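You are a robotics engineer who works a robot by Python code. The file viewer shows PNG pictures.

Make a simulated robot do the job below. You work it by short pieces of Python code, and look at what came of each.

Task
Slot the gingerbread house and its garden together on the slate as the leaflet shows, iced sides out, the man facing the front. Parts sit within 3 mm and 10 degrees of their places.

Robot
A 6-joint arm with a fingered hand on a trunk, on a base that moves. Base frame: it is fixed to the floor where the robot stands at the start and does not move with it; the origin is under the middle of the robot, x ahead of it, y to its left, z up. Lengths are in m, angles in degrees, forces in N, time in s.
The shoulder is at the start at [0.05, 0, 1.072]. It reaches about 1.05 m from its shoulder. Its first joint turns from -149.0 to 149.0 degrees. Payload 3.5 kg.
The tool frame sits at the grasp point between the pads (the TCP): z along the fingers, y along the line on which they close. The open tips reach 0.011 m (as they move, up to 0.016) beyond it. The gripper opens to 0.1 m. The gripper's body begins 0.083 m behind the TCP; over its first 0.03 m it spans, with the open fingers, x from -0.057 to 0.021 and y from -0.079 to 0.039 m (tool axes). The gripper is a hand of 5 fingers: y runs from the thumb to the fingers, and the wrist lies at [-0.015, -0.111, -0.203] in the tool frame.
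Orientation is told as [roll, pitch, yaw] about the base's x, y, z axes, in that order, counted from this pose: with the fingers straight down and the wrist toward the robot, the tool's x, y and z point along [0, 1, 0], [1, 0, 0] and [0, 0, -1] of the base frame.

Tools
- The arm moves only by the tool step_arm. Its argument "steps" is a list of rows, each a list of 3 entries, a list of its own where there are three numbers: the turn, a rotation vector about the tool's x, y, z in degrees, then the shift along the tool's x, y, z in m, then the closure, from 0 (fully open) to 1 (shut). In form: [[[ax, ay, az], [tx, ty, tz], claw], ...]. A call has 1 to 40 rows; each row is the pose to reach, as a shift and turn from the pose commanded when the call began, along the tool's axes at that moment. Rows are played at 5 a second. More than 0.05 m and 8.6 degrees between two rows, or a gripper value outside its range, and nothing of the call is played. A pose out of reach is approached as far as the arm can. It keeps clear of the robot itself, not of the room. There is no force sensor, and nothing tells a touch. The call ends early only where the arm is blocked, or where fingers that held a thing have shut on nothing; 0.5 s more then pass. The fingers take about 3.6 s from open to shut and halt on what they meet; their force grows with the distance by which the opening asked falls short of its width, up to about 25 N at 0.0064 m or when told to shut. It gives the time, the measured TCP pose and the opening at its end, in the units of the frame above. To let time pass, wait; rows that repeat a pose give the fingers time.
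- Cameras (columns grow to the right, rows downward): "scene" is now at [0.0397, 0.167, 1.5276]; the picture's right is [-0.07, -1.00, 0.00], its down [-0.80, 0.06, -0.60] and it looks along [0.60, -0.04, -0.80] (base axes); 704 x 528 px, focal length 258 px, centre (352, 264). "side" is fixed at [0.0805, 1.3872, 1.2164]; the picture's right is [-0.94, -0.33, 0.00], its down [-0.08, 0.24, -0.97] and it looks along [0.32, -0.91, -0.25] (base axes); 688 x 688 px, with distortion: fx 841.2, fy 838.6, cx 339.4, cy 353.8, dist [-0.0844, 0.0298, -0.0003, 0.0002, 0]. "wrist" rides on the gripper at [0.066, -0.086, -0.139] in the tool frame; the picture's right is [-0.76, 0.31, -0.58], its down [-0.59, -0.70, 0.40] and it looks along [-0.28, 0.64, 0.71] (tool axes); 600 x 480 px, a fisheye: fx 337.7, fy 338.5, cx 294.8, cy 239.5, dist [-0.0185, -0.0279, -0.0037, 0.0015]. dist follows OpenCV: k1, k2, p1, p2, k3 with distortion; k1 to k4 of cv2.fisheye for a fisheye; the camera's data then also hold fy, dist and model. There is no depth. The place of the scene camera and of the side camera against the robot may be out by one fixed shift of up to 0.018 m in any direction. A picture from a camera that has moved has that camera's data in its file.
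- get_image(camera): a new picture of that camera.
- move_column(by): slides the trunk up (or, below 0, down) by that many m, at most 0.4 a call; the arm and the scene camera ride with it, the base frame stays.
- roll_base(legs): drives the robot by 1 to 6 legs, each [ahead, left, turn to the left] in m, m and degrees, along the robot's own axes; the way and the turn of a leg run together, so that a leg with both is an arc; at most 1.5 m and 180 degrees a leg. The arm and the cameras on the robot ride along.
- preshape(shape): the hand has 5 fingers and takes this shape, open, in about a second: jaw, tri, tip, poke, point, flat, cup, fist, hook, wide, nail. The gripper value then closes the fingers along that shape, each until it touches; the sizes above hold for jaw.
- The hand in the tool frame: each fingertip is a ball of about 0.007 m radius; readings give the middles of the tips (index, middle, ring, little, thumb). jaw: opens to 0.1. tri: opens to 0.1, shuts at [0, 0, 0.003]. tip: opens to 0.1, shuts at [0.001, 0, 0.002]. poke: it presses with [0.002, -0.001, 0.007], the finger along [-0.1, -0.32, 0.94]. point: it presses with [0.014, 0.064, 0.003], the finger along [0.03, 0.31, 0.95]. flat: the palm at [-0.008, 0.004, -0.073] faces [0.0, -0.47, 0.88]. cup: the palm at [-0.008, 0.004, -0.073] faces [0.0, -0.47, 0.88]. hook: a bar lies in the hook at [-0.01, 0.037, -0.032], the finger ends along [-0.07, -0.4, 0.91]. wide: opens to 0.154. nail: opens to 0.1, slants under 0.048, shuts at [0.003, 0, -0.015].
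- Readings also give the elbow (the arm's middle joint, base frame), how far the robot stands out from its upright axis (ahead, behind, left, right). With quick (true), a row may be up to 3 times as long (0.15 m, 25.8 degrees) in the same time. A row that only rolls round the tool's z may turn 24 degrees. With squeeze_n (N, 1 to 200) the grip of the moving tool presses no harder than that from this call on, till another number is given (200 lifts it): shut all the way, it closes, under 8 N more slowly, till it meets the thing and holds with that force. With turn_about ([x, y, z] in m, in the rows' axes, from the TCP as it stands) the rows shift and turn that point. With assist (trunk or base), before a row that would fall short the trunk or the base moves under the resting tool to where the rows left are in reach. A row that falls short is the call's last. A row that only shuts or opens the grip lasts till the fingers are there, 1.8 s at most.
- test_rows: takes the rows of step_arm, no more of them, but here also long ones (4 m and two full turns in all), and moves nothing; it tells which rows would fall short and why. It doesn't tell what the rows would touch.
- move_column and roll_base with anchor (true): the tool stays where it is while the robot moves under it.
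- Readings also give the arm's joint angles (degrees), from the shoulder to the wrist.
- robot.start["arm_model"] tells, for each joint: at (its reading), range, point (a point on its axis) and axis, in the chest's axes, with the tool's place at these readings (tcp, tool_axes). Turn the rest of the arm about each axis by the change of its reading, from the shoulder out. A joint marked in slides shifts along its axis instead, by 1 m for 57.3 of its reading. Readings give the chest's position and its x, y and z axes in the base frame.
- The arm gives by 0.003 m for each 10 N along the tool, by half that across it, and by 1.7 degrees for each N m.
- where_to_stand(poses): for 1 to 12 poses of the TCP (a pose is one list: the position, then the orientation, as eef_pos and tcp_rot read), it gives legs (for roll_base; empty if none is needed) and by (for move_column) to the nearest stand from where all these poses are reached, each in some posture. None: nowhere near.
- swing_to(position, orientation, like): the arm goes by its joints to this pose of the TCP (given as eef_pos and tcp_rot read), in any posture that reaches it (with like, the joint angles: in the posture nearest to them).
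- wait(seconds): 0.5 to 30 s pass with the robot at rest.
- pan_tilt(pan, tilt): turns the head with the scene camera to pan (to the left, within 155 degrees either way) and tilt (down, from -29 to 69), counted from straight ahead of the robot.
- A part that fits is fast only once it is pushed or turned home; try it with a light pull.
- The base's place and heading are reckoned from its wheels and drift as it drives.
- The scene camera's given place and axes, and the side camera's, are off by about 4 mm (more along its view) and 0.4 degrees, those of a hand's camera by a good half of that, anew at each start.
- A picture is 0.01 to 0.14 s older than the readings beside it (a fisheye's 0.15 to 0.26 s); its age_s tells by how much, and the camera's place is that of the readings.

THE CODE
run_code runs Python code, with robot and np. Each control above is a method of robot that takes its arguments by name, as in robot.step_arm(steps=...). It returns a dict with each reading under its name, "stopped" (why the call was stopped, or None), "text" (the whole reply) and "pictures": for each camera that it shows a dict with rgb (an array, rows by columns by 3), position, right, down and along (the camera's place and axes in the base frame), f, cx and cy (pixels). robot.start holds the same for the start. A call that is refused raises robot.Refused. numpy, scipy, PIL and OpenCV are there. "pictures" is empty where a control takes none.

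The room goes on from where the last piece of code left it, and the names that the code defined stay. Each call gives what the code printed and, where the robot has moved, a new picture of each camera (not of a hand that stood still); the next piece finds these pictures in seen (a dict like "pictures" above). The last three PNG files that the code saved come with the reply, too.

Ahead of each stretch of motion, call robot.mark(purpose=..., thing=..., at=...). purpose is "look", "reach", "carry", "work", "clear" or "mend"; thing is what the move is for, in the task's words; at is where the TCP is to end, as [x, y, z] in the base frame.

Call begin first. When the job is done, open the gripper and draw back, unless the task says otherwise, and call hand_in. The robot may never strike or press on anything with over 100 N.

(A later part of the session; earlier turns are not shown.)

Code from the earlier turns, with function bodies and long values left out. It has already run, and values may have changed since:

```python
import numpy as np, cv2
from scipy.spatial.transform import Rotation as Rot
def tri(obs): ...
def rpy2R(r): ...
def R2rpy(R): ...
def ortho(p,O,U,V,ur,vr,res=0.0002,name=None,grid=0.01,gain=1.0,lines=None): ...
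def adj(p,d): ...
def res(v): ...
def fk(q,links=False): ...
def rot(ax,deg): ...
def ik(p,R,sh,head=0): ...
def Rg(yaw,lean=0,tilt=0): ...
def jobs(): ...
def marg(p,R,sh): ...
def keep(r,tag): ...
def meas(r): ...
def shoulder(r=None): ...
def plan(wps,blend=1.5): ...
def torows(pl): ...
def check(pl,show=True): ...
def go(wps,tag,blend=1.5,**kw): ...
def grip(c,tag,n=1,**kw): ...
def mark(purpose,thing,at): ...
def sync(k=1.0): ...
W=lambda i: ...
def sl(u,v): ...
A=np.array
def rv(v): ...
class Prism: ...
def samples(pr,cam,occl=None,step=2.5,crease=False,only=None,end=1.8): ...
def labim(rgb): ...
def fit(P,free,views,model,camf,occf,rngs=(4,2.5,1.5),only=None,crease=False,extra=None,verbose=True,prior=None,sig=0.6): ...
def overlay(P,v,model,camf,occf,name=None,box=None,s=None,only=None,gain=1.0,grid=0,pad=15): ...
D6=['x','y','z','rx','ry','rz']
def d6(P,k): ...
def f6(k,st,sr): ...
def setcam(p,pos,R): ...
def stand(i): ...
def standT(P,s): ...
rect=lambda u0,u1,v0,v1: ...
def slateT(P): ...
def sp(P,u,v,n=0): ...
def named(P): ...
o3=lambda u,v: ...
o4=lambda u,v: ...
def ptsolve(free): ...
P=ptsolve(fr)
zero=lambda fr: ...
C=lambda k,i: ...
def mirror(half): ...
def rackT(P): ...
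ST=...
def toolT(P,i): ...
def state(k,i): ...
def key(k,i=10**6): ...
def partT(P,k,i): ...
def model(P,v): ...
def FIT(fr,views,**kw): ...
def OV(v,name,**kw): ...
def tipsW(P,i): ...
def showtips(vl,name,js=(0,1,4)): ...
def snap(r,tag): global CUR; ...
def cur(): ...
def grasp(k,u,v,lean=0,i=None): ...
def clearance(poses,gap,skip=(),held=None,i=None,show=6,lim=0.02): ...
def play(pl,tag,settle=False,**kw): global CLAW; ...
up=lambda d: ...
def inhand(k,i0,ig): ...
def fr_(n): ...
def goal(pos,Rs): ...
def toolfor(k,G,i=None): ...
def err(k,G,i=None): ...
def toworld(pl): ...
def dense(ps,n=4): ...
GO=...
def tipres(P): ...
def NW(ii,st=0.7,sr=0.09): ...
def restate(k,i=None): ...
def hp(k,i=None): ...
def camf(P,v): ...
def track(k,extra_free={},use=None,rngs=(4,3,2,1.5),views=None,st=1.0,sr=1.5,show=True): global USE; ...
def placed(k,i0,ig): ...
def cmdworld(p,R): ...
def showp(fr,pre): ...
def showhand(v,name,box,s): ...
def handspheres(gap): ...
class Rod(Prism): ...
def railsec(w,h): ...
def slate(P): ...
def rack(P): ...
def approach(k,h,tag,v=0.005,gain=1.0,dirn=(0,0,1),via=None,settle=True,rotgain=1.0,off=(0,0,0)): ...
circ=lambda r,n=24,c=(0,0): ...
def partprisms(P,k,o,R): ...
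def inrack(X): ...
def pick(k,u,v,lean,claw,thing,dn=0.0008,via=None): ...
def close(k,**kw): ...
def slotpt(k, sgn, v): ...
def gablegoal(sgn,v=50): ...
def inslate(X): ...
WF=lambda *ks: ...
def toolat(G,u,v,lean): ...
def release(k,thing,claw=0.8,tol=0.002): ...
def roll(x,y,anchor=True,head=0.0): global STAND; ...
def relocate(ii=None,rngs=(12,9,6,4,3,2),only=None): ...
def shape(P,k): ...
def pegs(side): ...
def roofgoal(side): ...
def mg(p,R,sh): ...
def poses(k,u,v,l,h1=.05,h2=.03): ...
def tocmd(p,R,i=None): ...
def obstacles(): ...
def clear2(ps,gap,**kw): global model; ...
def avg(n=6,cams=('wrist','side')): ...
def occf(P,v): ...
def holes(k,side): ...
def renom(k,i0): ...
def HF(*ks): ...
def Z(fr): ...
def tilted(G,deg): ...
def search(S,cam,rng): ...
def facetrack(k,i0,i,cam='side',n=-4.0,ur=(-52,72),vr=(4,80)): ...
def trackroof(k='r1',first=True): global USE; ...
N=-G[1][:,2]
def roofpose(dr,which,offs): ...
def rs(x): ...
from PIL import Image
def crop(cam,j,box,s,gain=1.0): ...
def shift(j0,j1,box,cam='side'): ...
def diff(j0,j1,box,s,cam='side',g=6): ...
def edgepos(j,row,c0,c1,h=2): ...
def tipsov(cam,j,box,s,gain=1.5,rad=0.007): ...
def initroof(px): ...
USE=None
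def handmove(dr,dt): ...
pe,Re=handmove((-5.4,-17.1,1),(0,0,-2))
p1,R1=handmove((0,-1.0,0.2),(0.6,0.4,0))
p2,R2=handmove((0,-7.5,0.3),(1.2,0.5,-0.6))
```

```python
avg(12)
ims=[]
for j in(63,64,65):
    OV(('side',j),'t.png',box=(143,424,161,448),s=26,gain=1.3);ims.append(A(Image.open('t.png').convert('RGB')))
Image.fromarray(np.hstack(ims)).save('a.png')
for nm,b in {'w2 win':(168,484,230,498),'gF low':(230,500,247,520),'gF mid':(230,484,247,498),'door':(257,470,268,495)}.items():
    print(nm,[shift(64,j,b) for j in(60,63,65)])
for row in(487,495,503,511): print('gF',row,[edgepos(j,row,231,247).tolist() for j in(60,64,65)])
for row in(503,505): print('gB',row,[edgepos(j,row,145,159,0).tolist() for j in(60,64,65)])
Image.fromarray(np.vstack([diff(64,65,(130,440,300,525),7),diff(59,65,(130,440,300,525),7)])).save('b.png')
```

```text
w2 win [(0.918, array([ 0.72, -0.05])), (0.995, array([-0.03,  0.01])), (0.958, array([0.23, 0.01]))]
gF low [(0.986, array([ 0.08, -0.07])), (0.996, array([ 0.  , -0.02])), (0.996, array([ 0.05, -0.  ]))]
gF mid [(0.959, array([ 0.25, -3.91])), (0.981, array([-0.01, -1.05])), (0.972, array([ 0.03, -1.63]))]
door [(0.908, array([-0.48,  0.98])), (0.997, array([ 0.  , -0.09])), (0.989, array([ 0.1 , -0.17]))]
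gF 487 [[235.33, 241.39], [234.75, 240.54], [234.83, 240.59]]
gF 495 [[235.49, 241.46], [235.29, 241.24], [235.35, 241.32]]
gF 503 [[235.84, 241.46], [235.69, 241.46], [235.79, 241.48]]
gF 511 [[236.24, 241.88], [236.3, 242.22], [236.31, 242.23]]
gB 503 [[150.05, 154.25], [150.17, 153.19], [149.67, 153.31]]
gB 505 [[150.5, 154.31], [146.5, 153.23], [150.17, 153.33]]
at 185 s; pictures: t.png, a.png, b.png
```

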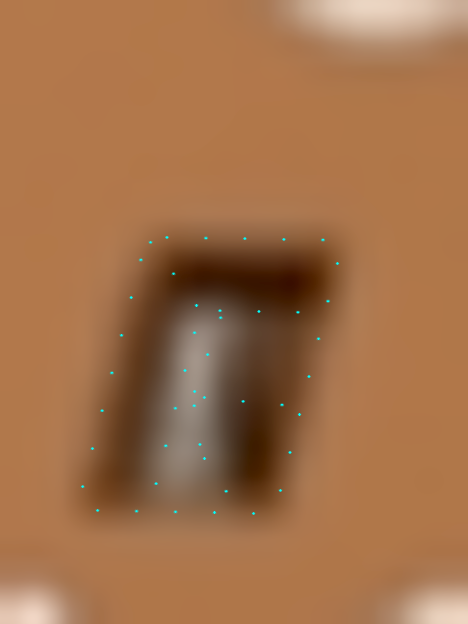

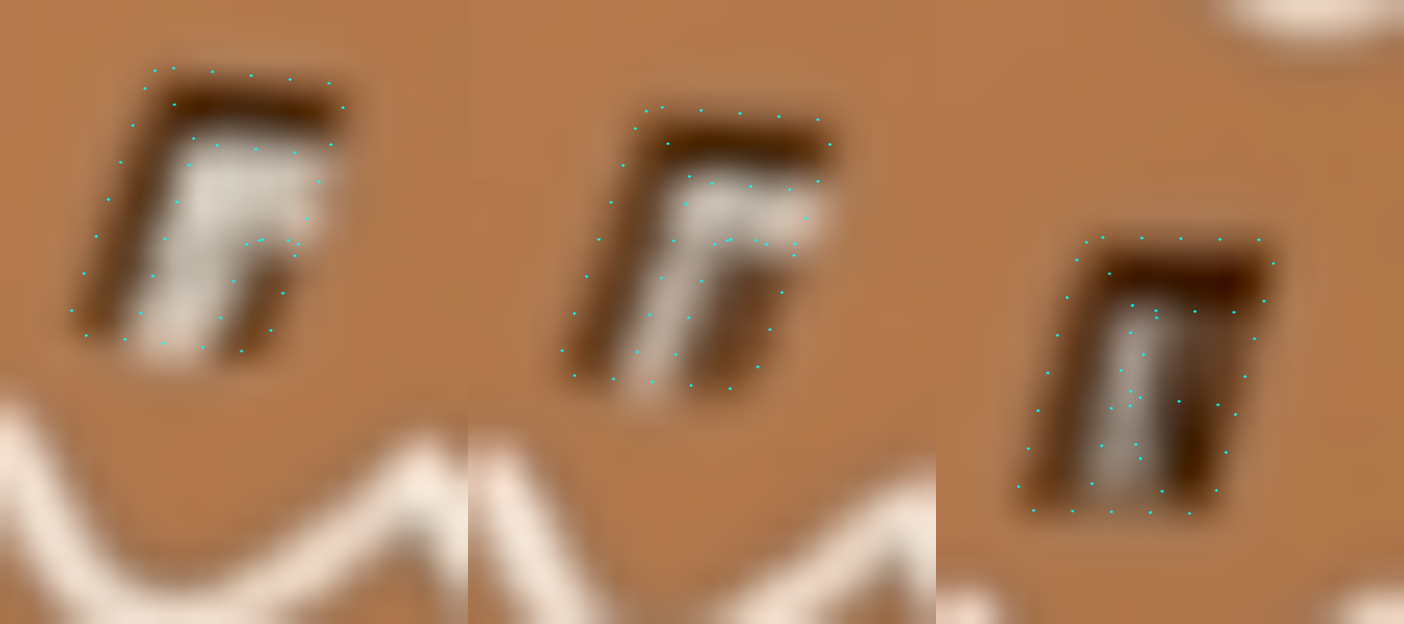

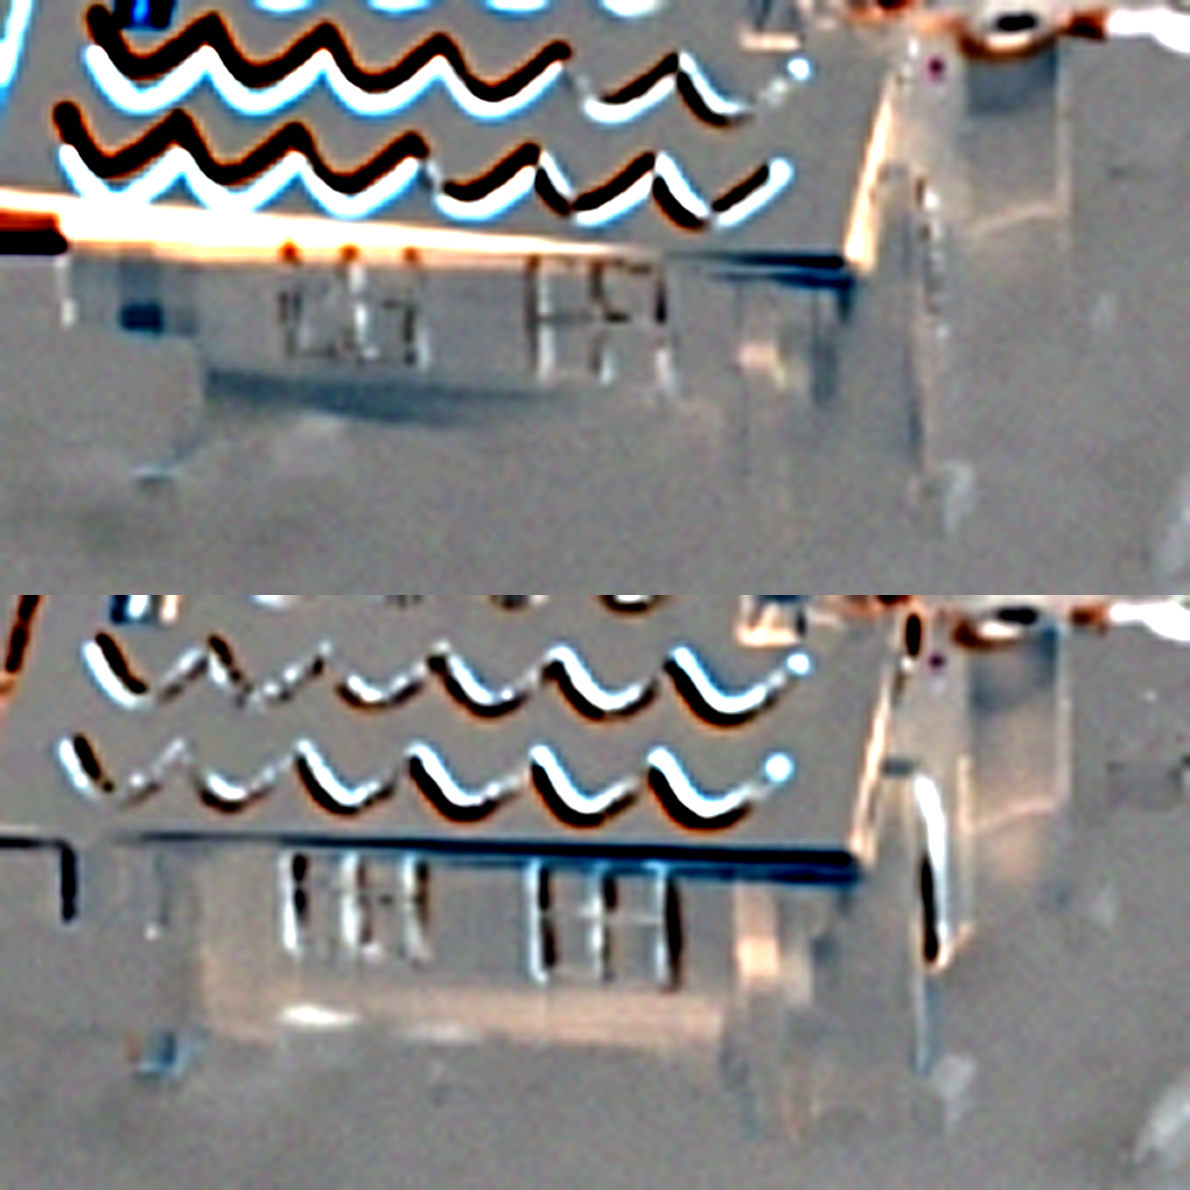

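```python
p1,R1=handmove((0,0,0),(0.6,1.0,-7));p2,R2=handmove((0,0,0.3),(0.7,6.2,-7.5))
go([(p1,R1,0.004),(p2,R2,0.0025),(p2-N*0.004,R2,0.004)],'roof rear slid',blend=1.0,settle=True)
avg()
Image.fromarray(crop('side',cur(),(110,380,300,525),7,1.5)).save('c.png')
trackroof()
```

```text
rows 6 slide 6.3..6.5 j4 133..133 j5 -55..-55 j6 -171..-171
#66 roof rear slid t 186.9 stopped None [0.4682, 0.5922, 0.9139] [-53.7, -51.9, 84.3] gap 0.0026 q [-5.0, 59.1, 0.0, 6.3, 132.7, -55.1, -170.5]
   meas-cmd mm [-0.5  0.1  0.5] deg [ 0.3  -0.02  0.02] chest [-0.2564, 0.3874, 1.2123]
   ecc 0.909 shift mm [9.24 7.97 0.  ]
   ecc 0.912 shift mm [0.24 0.11 0.  ]
{('wrist', 66): (894, 0.2), ('side', 66): (770, 0.26)}
   pattern rms px 0.02 sd [0.1  0.08 0.1  0.07 0.07 0.07] nw [ 0.46  0.21 -1.21  0.03  0.1   0.11]
r1 66 TCP in part mm [-67.03  56.12  -1.39] part turn in hand [ -0.48  -0.15 -66.05]
r1 off (along,up,normal) mm [ -2.08   4.19 -12.57] deg [ 3.39 -8.02 -2.79]
    front hole - peg foot (along, upslope, inward) mm [ -0.14   6.73 -17.22]
    rear hole - peg foot (along, upslope, inward) mm [-1.04  1.13 -2.42]
at 187 s; pictures: scene, wrist, side, c.png, a.png, b.png
```

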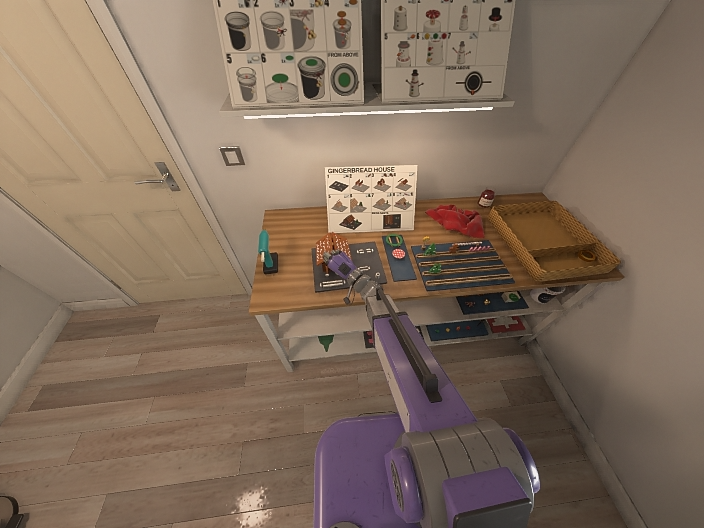

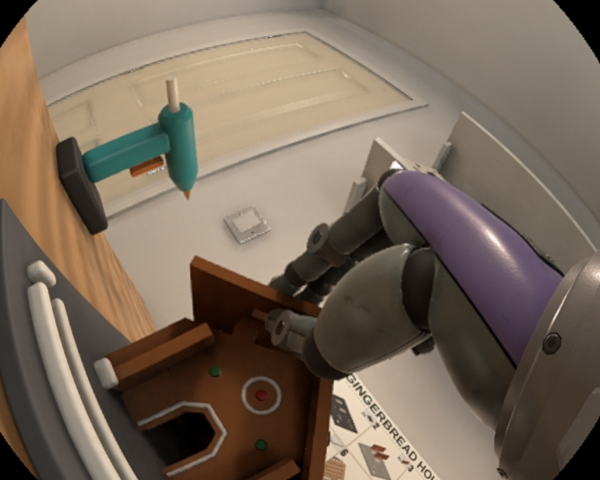

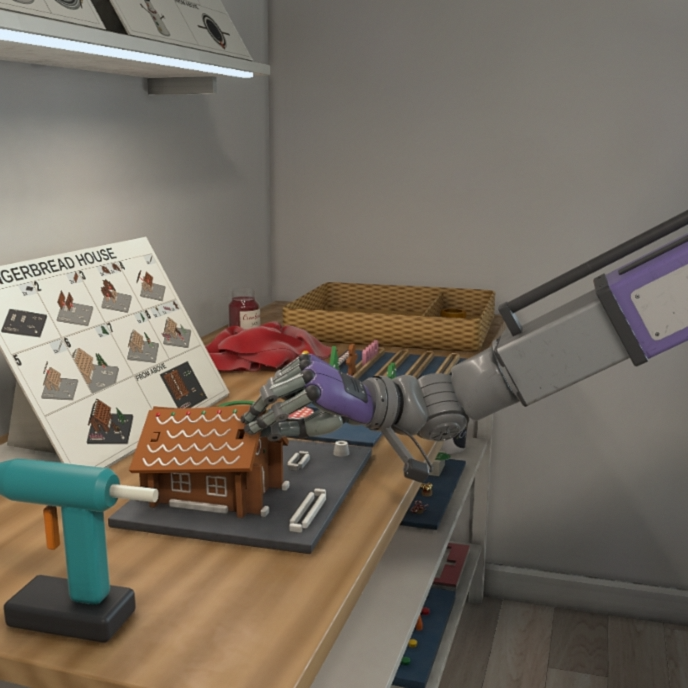

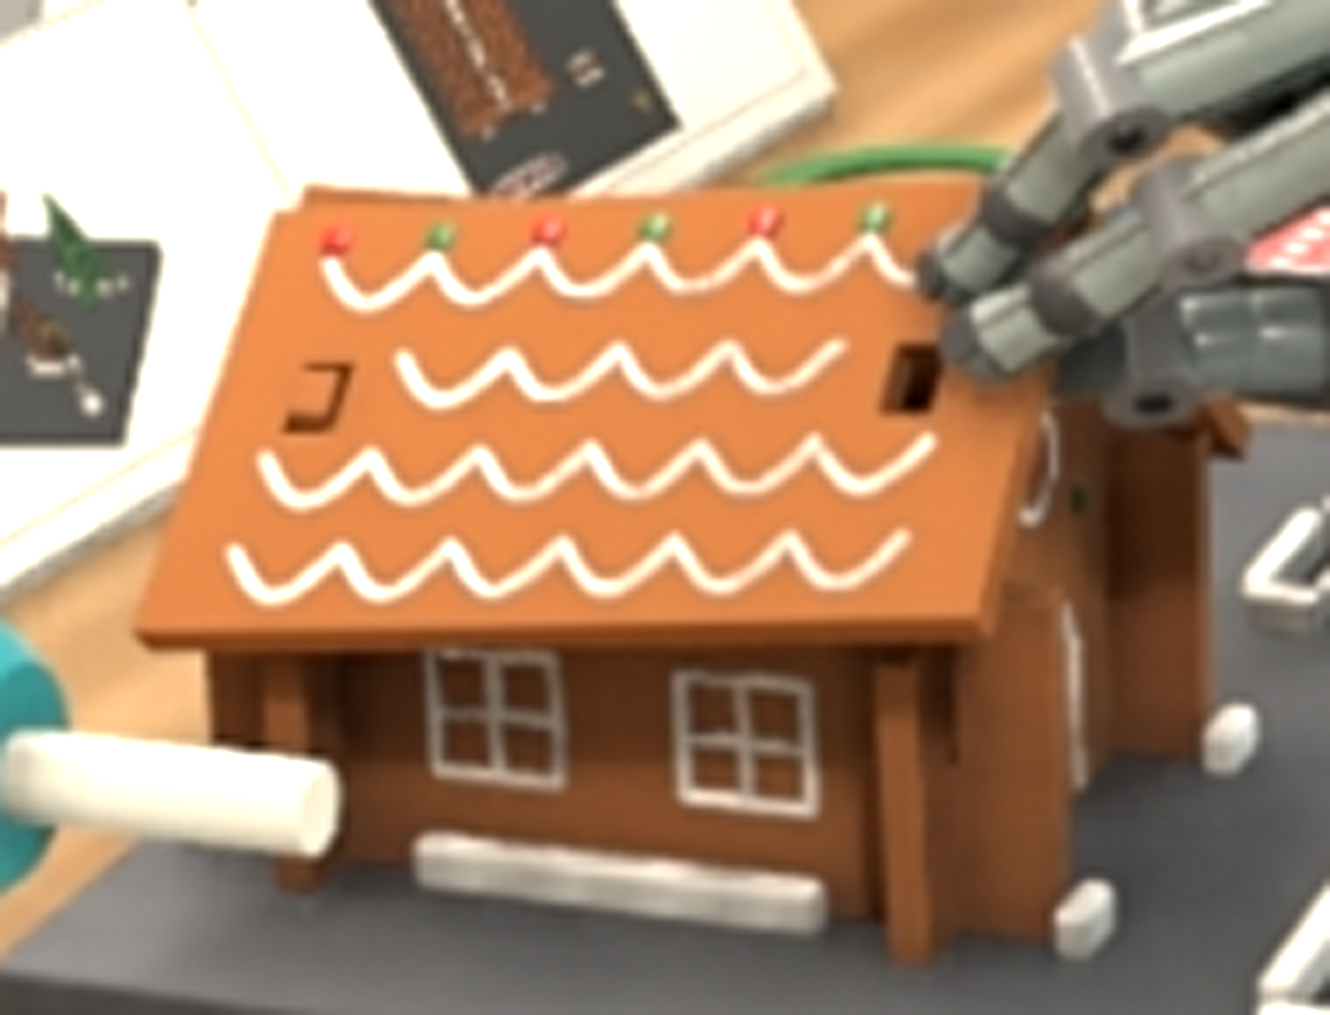

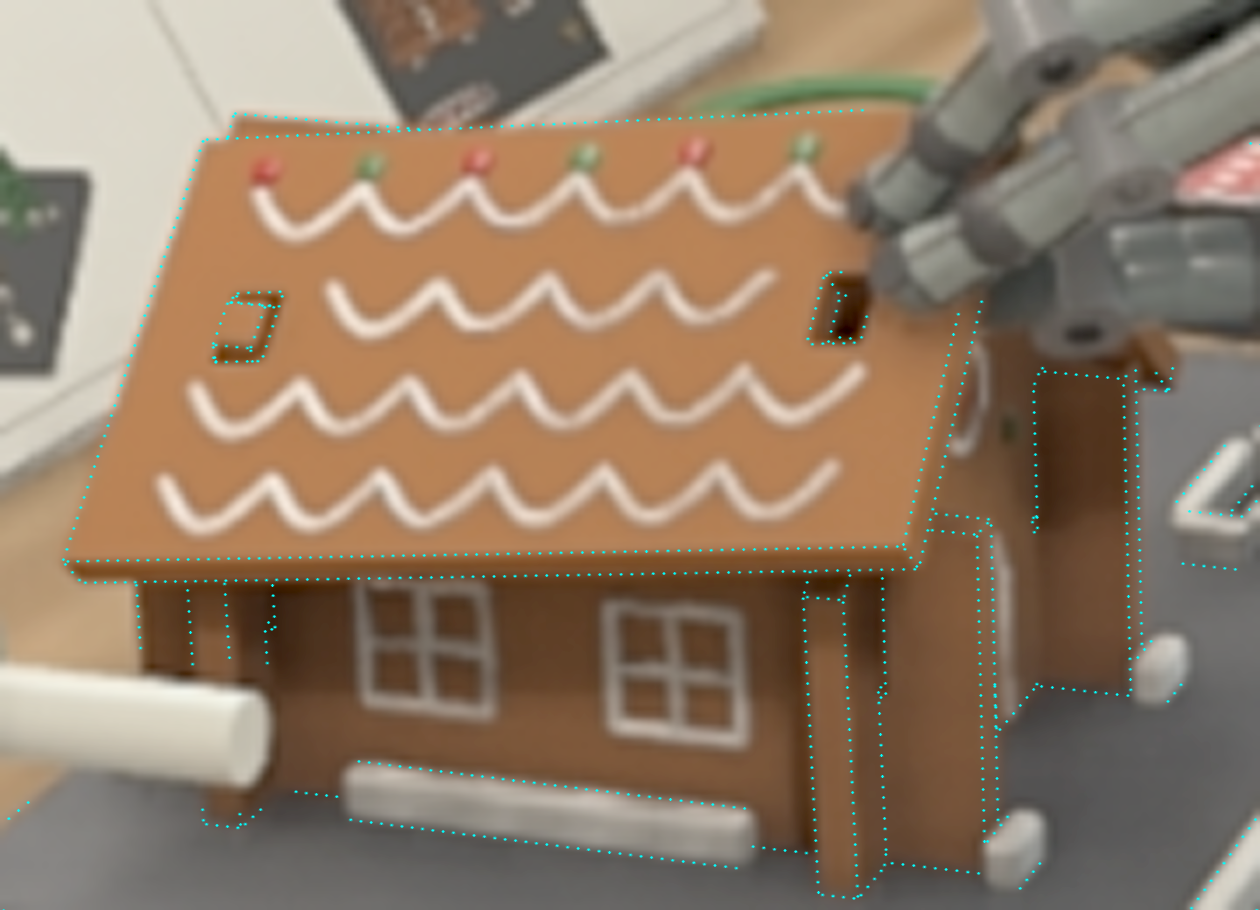

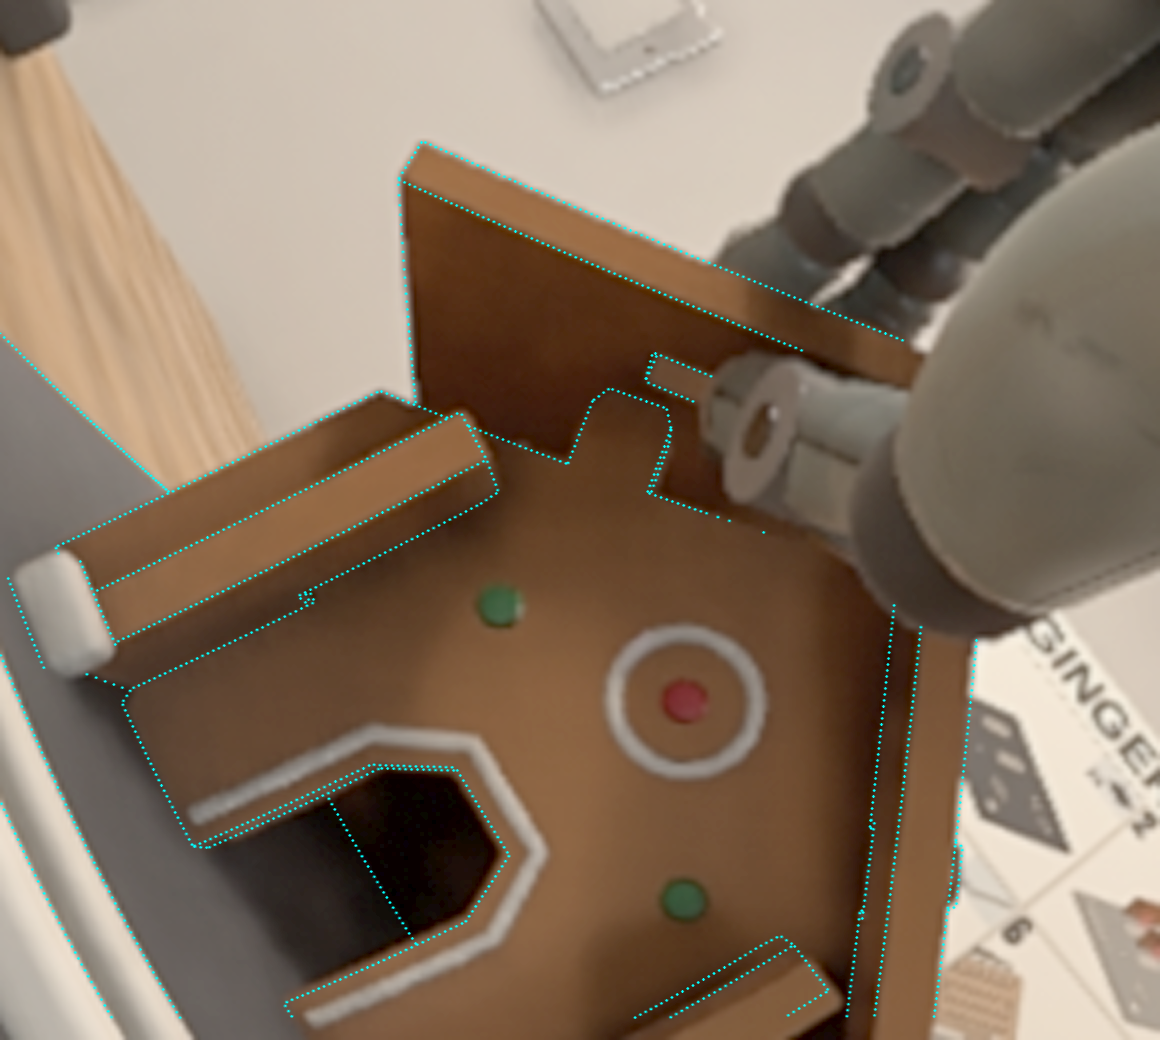

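```python
p1,R1=handmove((-4.5,-12,1.0),(0.2,-6.2,2.8));print(np.round(ik(p1,R1,*shoulder()),1),np.round(ik(p1-N*0.014,R1,*shoulder()),1))
go([(p1,R1,0.003,None,2.2)],'roof front over peg',blend=1.0,settle=True)
avg()
Image.fromarray(crop('side',cur(),(110,380,300,525),7,1.5)).save('c.png')
trackroof();print(CUR['fingertips'])
```

```text
[  -9.1   61.     0.     4.6  136.8  -38.3 -173.1] [  -8.1   60.     0.     4.9  136.3  -39.6 -173.1]
rows 7 slide 4.6..6.2 j4 133..137 j5 -54..-38 j6 -173..-171
Traceback (most recent call last):
  File "code96", line 2, in <module>
    go([(p1,R1,0.003,None,2.2)],'roof front over peg',blend=1.0,settle=True)
    ~~^^^^^^^^^^^^^^^^^^^^^^^^^^^^^^^^^^^^^^^^^^^^^^^^^^^^^^^^^^^^^^^^^^^^^^
  File "code11", line 38, in go
    def go(wps,tag,blend=1.5,**kw): return play(plan(wps,blend),tag,**kw)
                                           ~~~~^^^^^^^^^^^^^^^^^^^^^^^^^^
  File "code21", line 45, in play
    assert check(pl),'joint limit'
           ~~~~~^^^^
AssertionError: joint limit
at 187 s; pictures: none, as the robot has not moved
```

```python
for dr in[(-4.5,-12,0),(-4,-12,-0.3),(-2,-12,0)]:
    p1,R1=handmove(dr,(0.2,-6.2,2.8));print(dr,np.round(ik(p1,R1,*shoulder()),1))
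p1,R1=handmove((-4,-12,-0.2),(0.2,-6.2,2.8))
go([(p1,R1,0.003,None,2.2)],'roof front over peg',blend=1.0,settle=True)
avg()
Image.fromarray(crop('side',cur(),(110,380,300,525),7,1.5)).save('c.png')
o,R=partT(P,'r1',cur()-1);G=GO['r1']()
def initroof3(Gp):
    k='r1';i=cur();t,Rt=toolT(P,i);ST[k]=[s for s in ST[k] if s[0]!=i];ST[k].append((i,'hand',(Rt.T@(Gp[0]-t),Rt.T@Gp[1])))
    for a in D6:P[key(k)+'.'+a]=0.
def roofat(front,rear=(0,0,-1),rx=1.):
    G=GO['r1']();f,b=[pg+G[1]@A(d)/1000 for pg,d in zip(pegs(-1),(front,rear))];u=(b-f)/np.linalg.norm(b-f);n=np.cross(u,G[1][:,1]);n/=np.linalg.norm(n)
    R=A([u,np.cross(n,u),n]).T@rot('x',rx);return f-R@A([-P['r.s']/2,P['r.v'],3.5])/1000,R
initroof3(roofat((0,0.5,-14.4),(0,-0.8,-1.5),2))
trackroof();print(CUR['fingertips'])
```

```text
(-4.5, -12, 0) [  -8.8   61.3    0.     4.7  134.7  -38.3 -170.9]
(-4, -12, -0.3) [  -8.7   61.2    0.     4.7  134.5  -38.5 -170.2]
(-2, -12, 0) [  -8.7   60.8    0.     4.8  136.6  -39.6 -170.6]
rows 7 slide 4.7..6.2 j4 133..135 j5 -54..-39 j6 -171..-170
#67 roof front over peg t 189.1 stopped None [0.4679, 0.5948, 0.9099] [-43.4, -44.9, 68.8] gap 0.001 q [-8.6, 61.2, 0.0, 4.6, 134.9, -39.0, -170.7]
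   meas-cmd mm [-0.7 -0.1  2.7] deg [ 0.12 -0.39  0.02] chest [-0.2565, 0.3874, 1.2123]
   ecc 0.893 shift mm [2.86 1.39 0.  ]
   ecc 0.893 shift mm [0.11 0.08 0.  ]
{('wrist', 67): (900, 0.31), ('side', 67): (760, 0.33)}
   pattern rms px 0.02 sd [0.11 0.09 0.09 0.08 0.06 0.07] nw [-0.12 -0.21  0.98  0.27  0.14  0.19]
r1 67 TCP in part mm [-66.58  57.05  -2.31] part turn in hand [  8.09   9.64 -63.37]
r1 off (along,up,normal) mm [-0.56  1.13 -7.53] deg [ 1.28 -7.51  0.44]
    front hole - peg foot (along, upslope, inward) mm [ -1.09   0.73 -13.6 ]
    rear hole - peg foot (along, upslope, inward) mm [-1.74  1.46  0.42]
[[0.008, 0.0055, 0.0017], [-0.0077, 0.0071, 0.0031], [-0.0225, -0.0201, -0.0545], [-0.0316, -0.0172, -0.0632], [0.0008, -0.0092, 0.0031]]
at 189 s; pictures: scene, wrist, side, c.png, a.png, b.png
```

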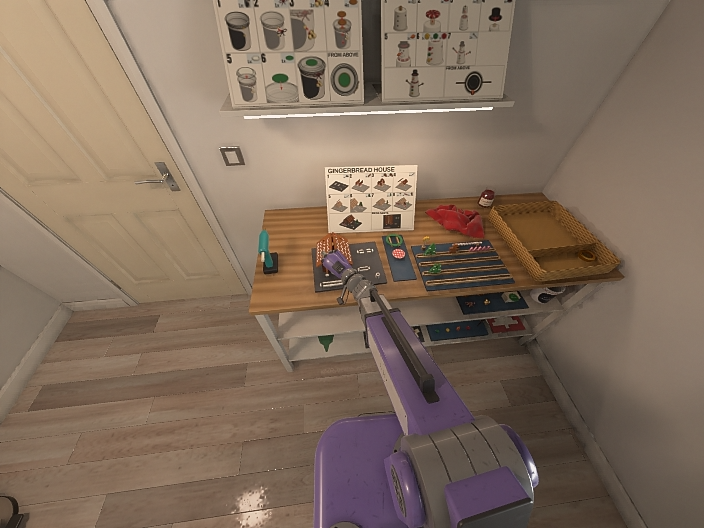

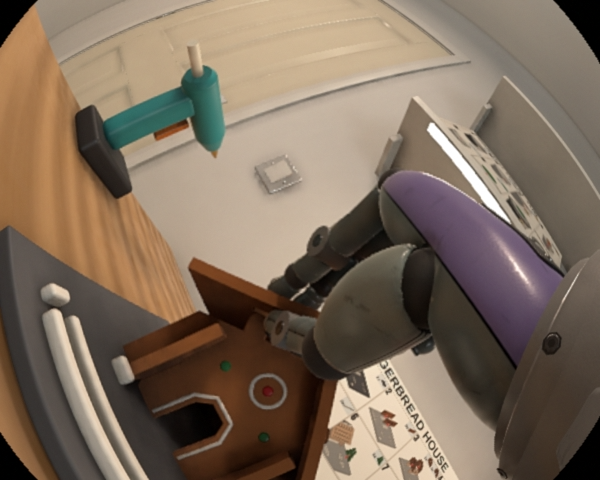

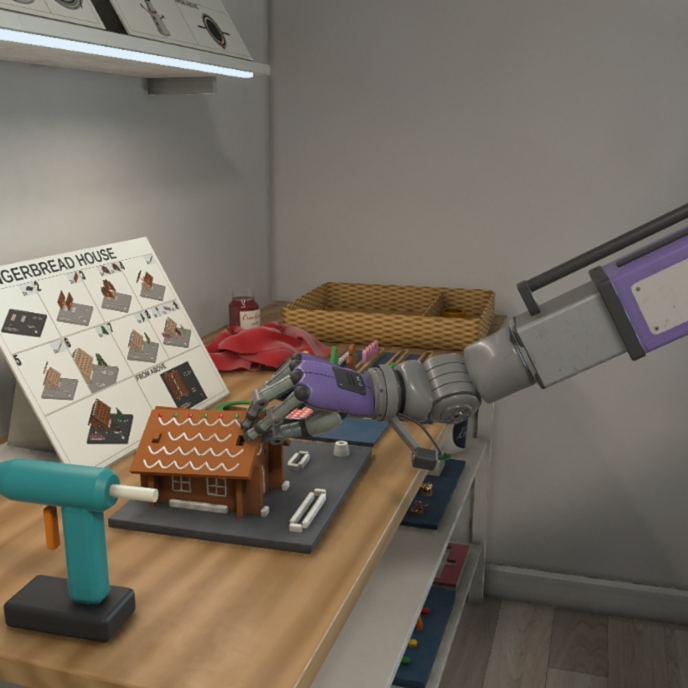

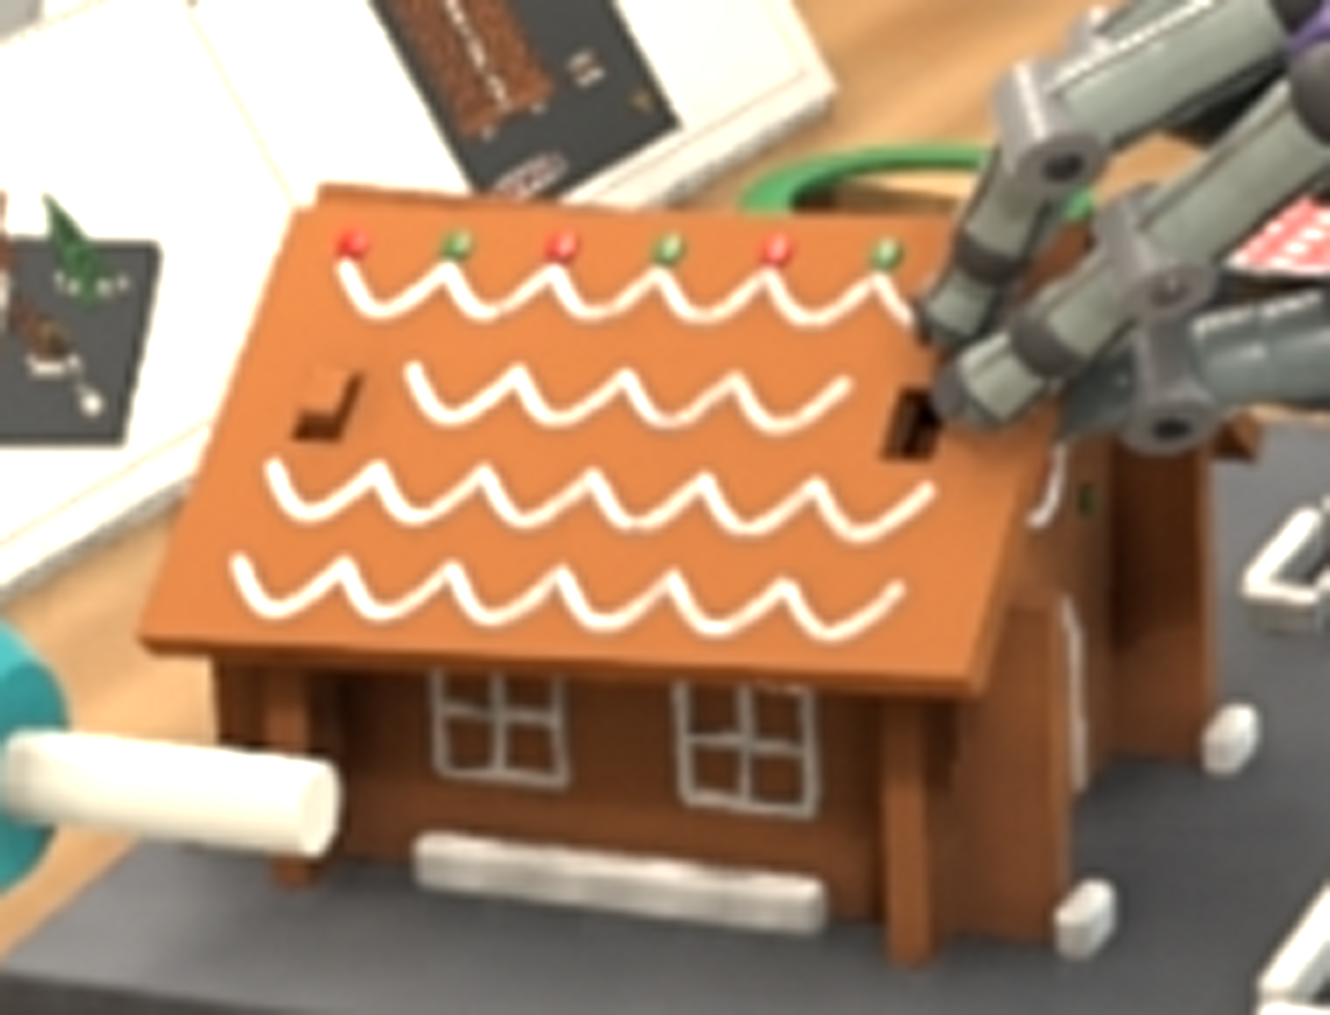

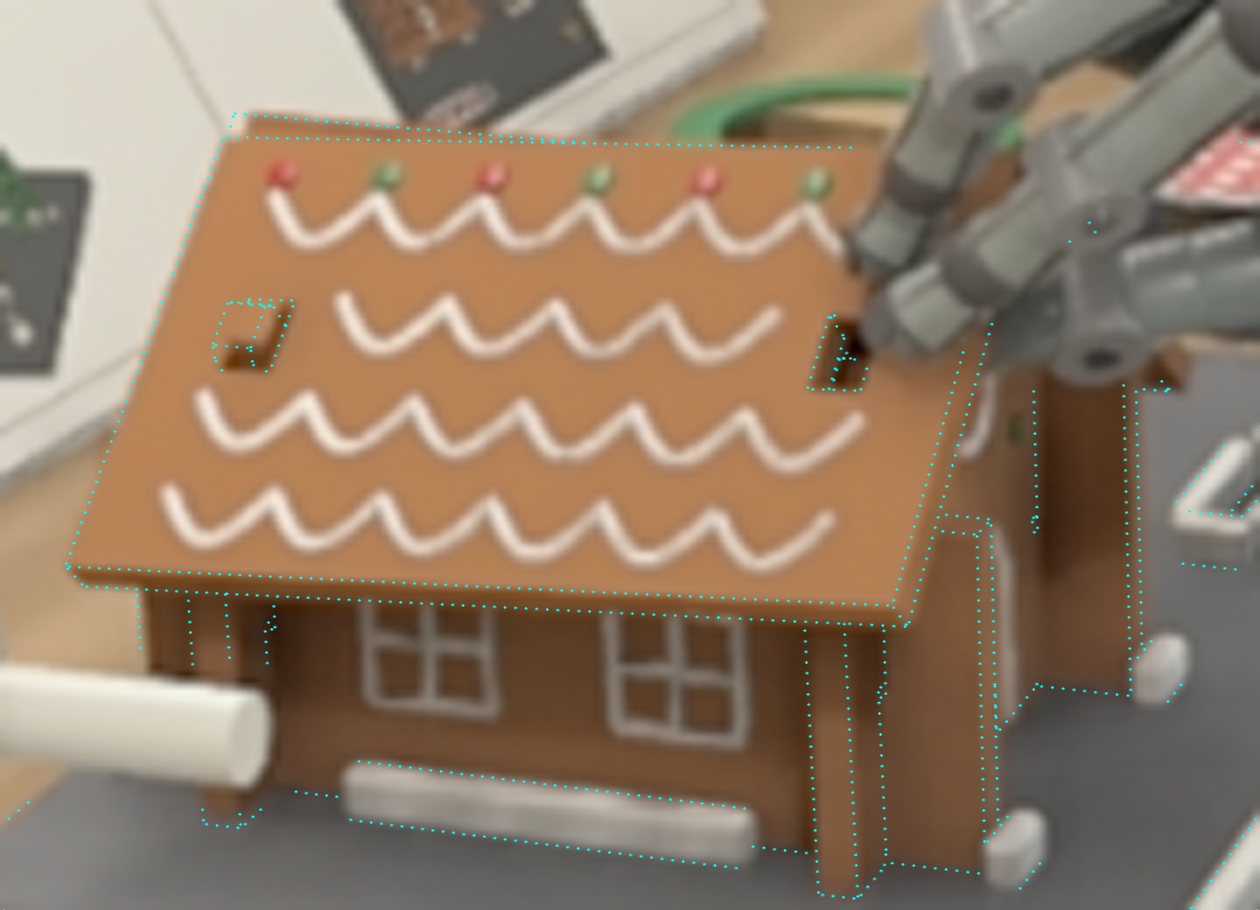

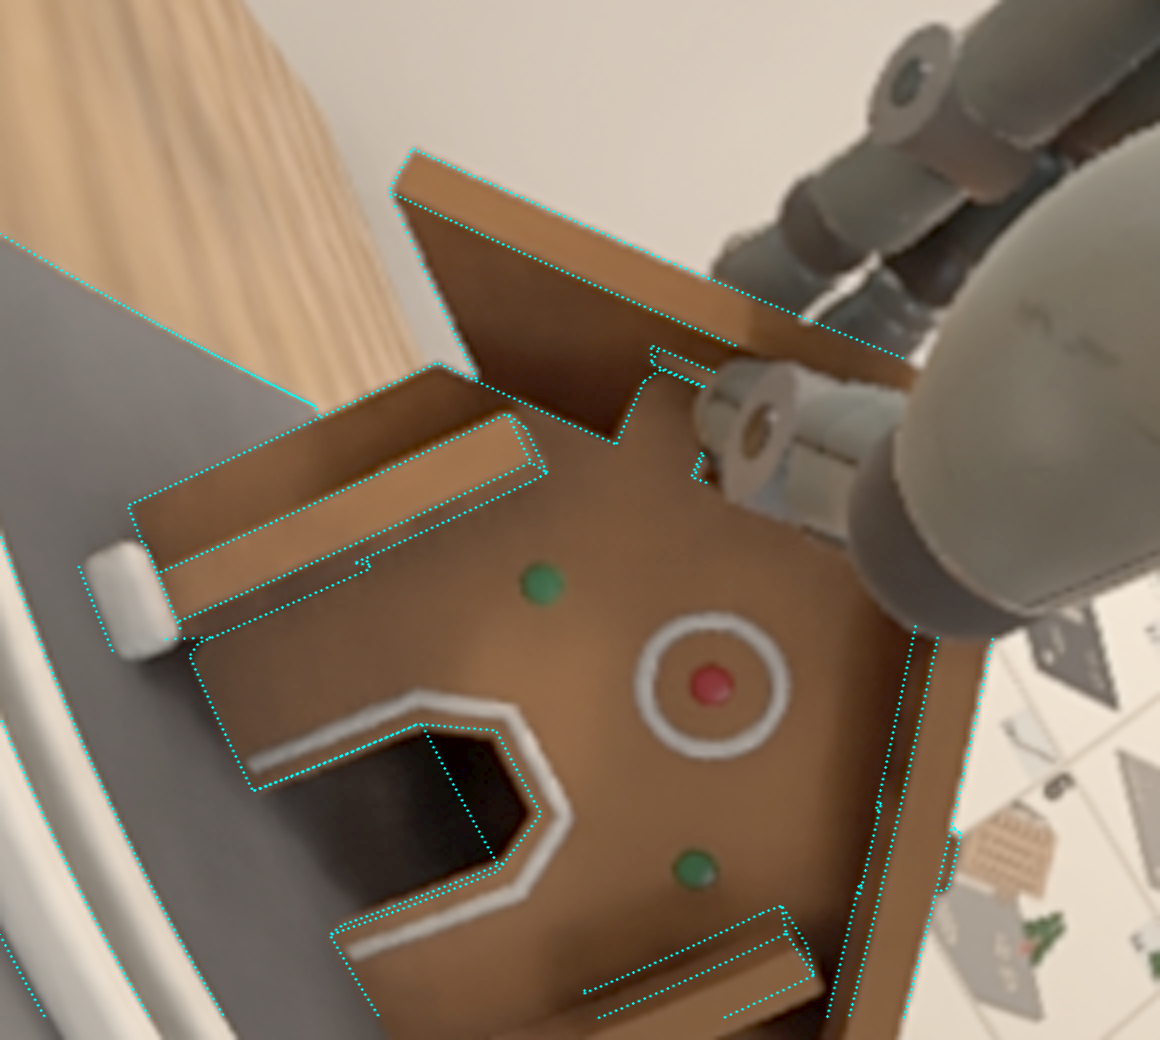

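```python
avg(16)
def refit(parts=('gF','gB','w1','w2','r2')):
    global USE
    i=cur()
    for q in parts:
        if state(q,i)[0]!=i: placed(q,i,i)
    USE=['S','w1','w2','gB','gF','r2','r1']
    fr={**NW([i],1,0.1)}
    for q in('gF','gB'): fr.update({key(q)+'.z':1.2,key(q)+'.rx':1.0,key(q)+'.ry':0.6,key(q)+'.x':0.6,key(q)+'.y':0.4,key(q)+'.rz':0.4})
    for q in('w1','w2'): fr.update({key(q)+'.x':1,key(q)+'.z':0.4,key(q)+'.rx':0.6})
    fr.update(f6(key('r2'),1,0.4))
    try: s=FIT(fr,[('wrist',i),('side',i)],only=USE[:-1],rngs=(3,2,1.5,1.5),crease=0.3,verbose='s')
    finally: USE=None
    for q in parts: print(q,np.round([P.get(key(q)+'.'+a,0) for a in D6],2))
refit();trackroof()
ims=[]
for j in(64,67):
    OV(('side',j),'t.png',box=(231,428,253,454),s=26,gain=2.0);ims.append(A(Image.open('t.png').convert('RGB')))
Image.fromarray(np.hstack(ims)).save('c.png')
t,Rt=toolT(P,cur());print('thumb-peg',np.round((t+Rt@A([.001,-.0093,.0028])-pegs(-1)[0])@GO['r1']()[1]*1000,1))
OV(('side',cur()),'a.png',box=(120,390,300,520),s=7,gain=1.5);OV(('wrist',cur()),'b.png',box=(90,220,380,480),s=4,gain=1.7)
```

```text
{('wrist', 67): (755, 0.22), ('side', 67): (584, 0.23)}
gF [ 0.17  0.46 -0.74 -1.64 -0.73 -0.06]
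gB [ 0.22  0.28 -0.    0.8   0.07 -0.23]
w1 [ 0.37  0.   -0.19 -0.05  0.    0.  ]
w2 [-0.97  0.   -0.25 -0.43  0.    0.  ]
r2 [-0.12  0.2  -0.7   0.22 -0.04  0.04]
   ecc 0.892 shift mm [0.74 0.47 0.  ]
   ecc 0.893 shift mm [0.07 0.1  0.  ]
{('wrist', 67): (901, 0.22), ('side', 67): (761, 0.24)}
   pattern rms px 0.04 sd [0.1  0.09 0.09 0.07 0.06 0.07] nw [-1.1   0.49  1.52  0.04  0.11  0.08]
r1 67 TCP in part mm [-67.14  57.28  -2.24] part turn in hand [  8.28   9.54 -63.48]
r1 off (along,up,normal) mm [ 0.62  0.46 -7.9 ] deg [ 1.24 -7.3   0.14]
    front hole - peg foot (along, upslope, inward) mm [  0.99   0.33 -13.76]
    rear hole - peg foot (along, upslope, inward) mm [-0.98  0.54 -0.18]
thumb-peg [-12.5  11.  -11.4]
at 189 s; pictures: c.png, a.png, b.png
```

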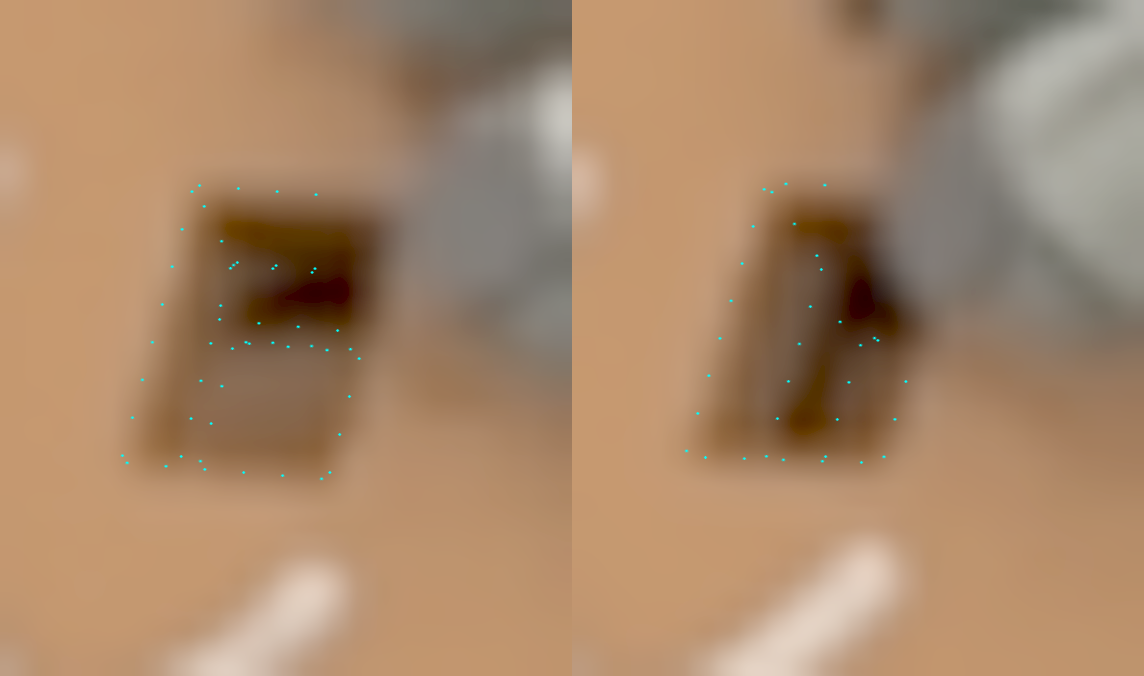

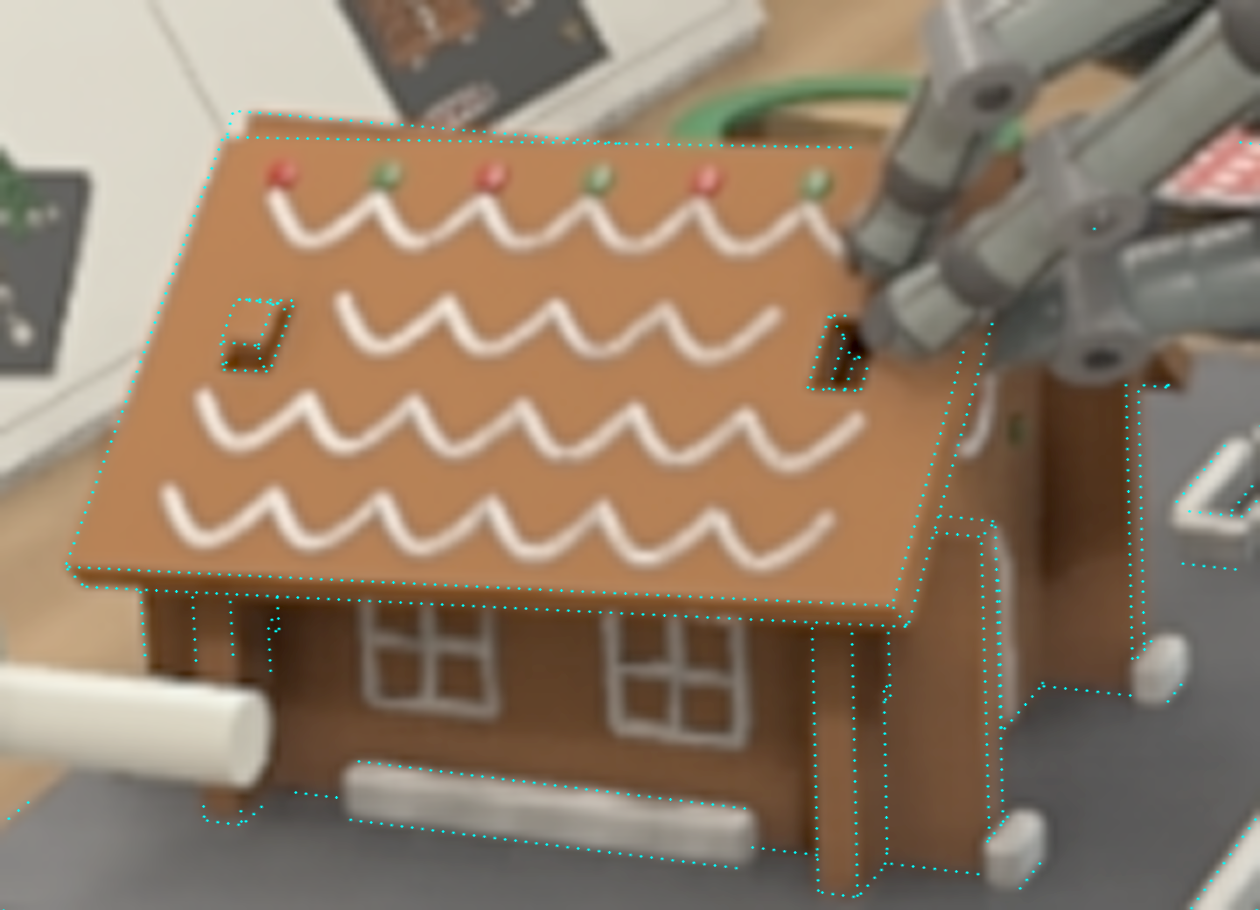

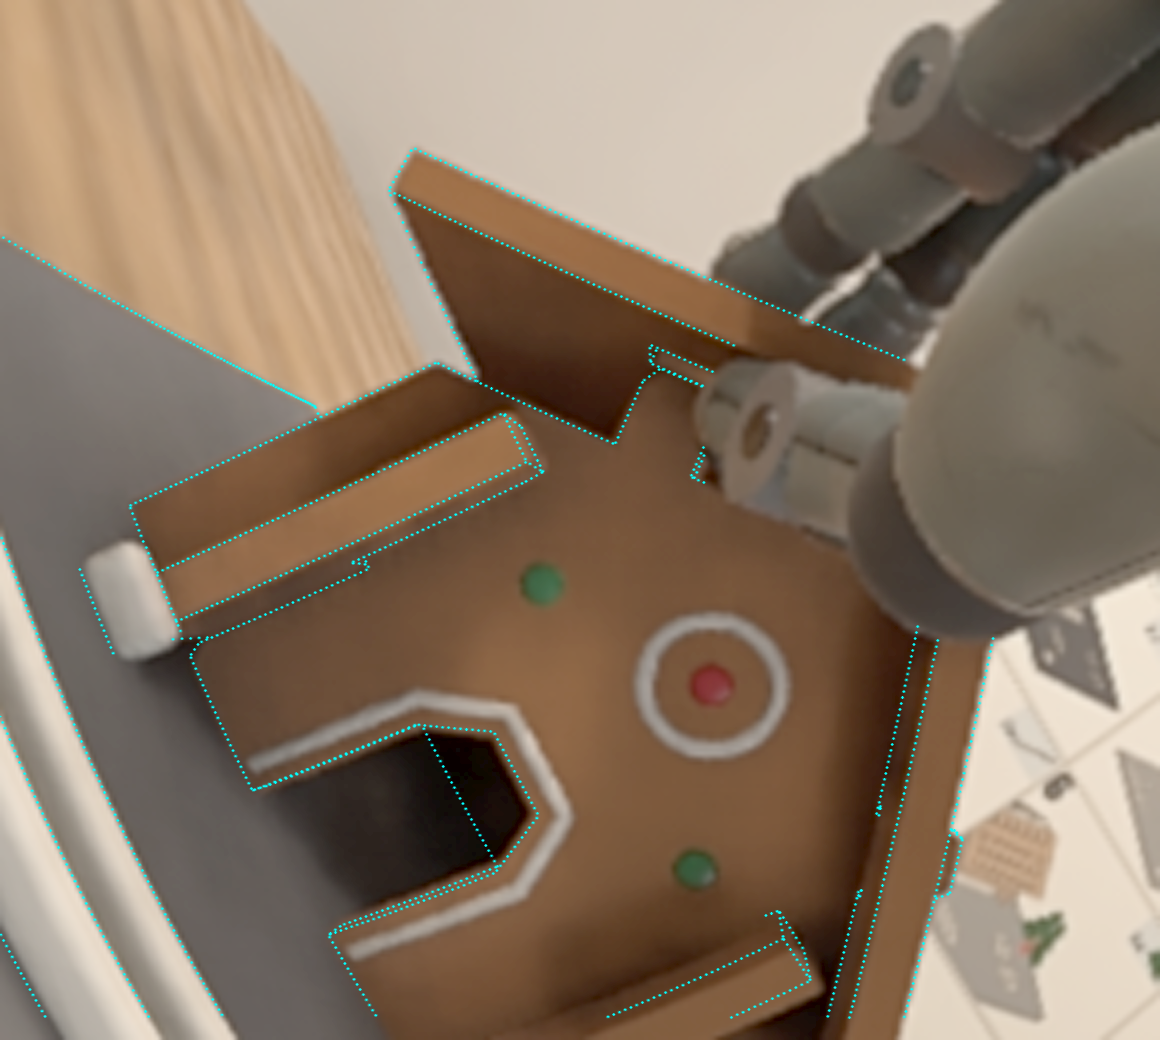

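```python
mark('carry','left roof',toolT(P,cur())[0]-N*0.014)
p1,R1=handmove((0,0,0),(-0.4,-0.2,1));p2,R2=handmove((0,0,0),(-0.4,-0.2,5.5))
go([(p1,R1,0.0015),(p2,R2,0.002)],'roof front in',blend=1.0,settle=True)
avg()
Image.fromarray(crop('side',cur(),(110,380,300,525),7,1.5)).save('c.png')
initroof3(roofat((0.5,0.2,-8.5),(-0.5,0.3,-0.5),1))
trackroof();print(CUR['fingertips'])
```

```text
rows 4 slide 4.7..4.8 j4 135..135 j5 -39..-39 j6 -171..-170
#68 roof front in t 190.8 stopped None [0.469, 0.5919, 0.905] [-43.4, -45.0, 68.9] gap 0.0001 q [-8.1, 60.8, 0.0, 4.8, 134.7, -39.6, -170.7]
   meas-cmd mm [0.5 0.5 2.1] deg [ 0.21 -0.42  0.12] chest [-0.2566, 0.3874, 1.2123]
   ecc 0.889 shift mm [1.86 1.23 0.  ]
   ecc 0.89 shift mm [0.02 0.02 0.  ]
{('wrist', 68): (889, 0.21), ('side', 68): (765, 0.26)}
   pattern rms px 0.01 sd [0.11 0.09 0.09 0.08 0.06 0.07] nw [-1.31  0.93  0.2  -0.03  0.1   0.12]
r1 68 TCP in part mm [-67.1   57.24  -2.76] part turn in hand [  9.92  12.38 -63.28]
r1 off (along,up,normal) mm [ 1.19  0.4  -4.49] deg [ 1.11 -4.16  0.13]
    front hole - peg foot (along, upslope, inward) mm [ 1.49  0.25 -7.5 ]
    rear hole - peg foot (along, upslope, inward) mm [0.11 0.53 0.22]
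[[0.009, 0.0054, 0.0021], [-0.0077, 0.0071, 0.0031], [-0.0225, -0.0201, -0.0545], [-0.0316, -0.0172, -0.0632], [0.0011, -0.0114, 0.0028]]
at 191 s; pictures: scene, wrist, side, c.png, a.png, b.png
```

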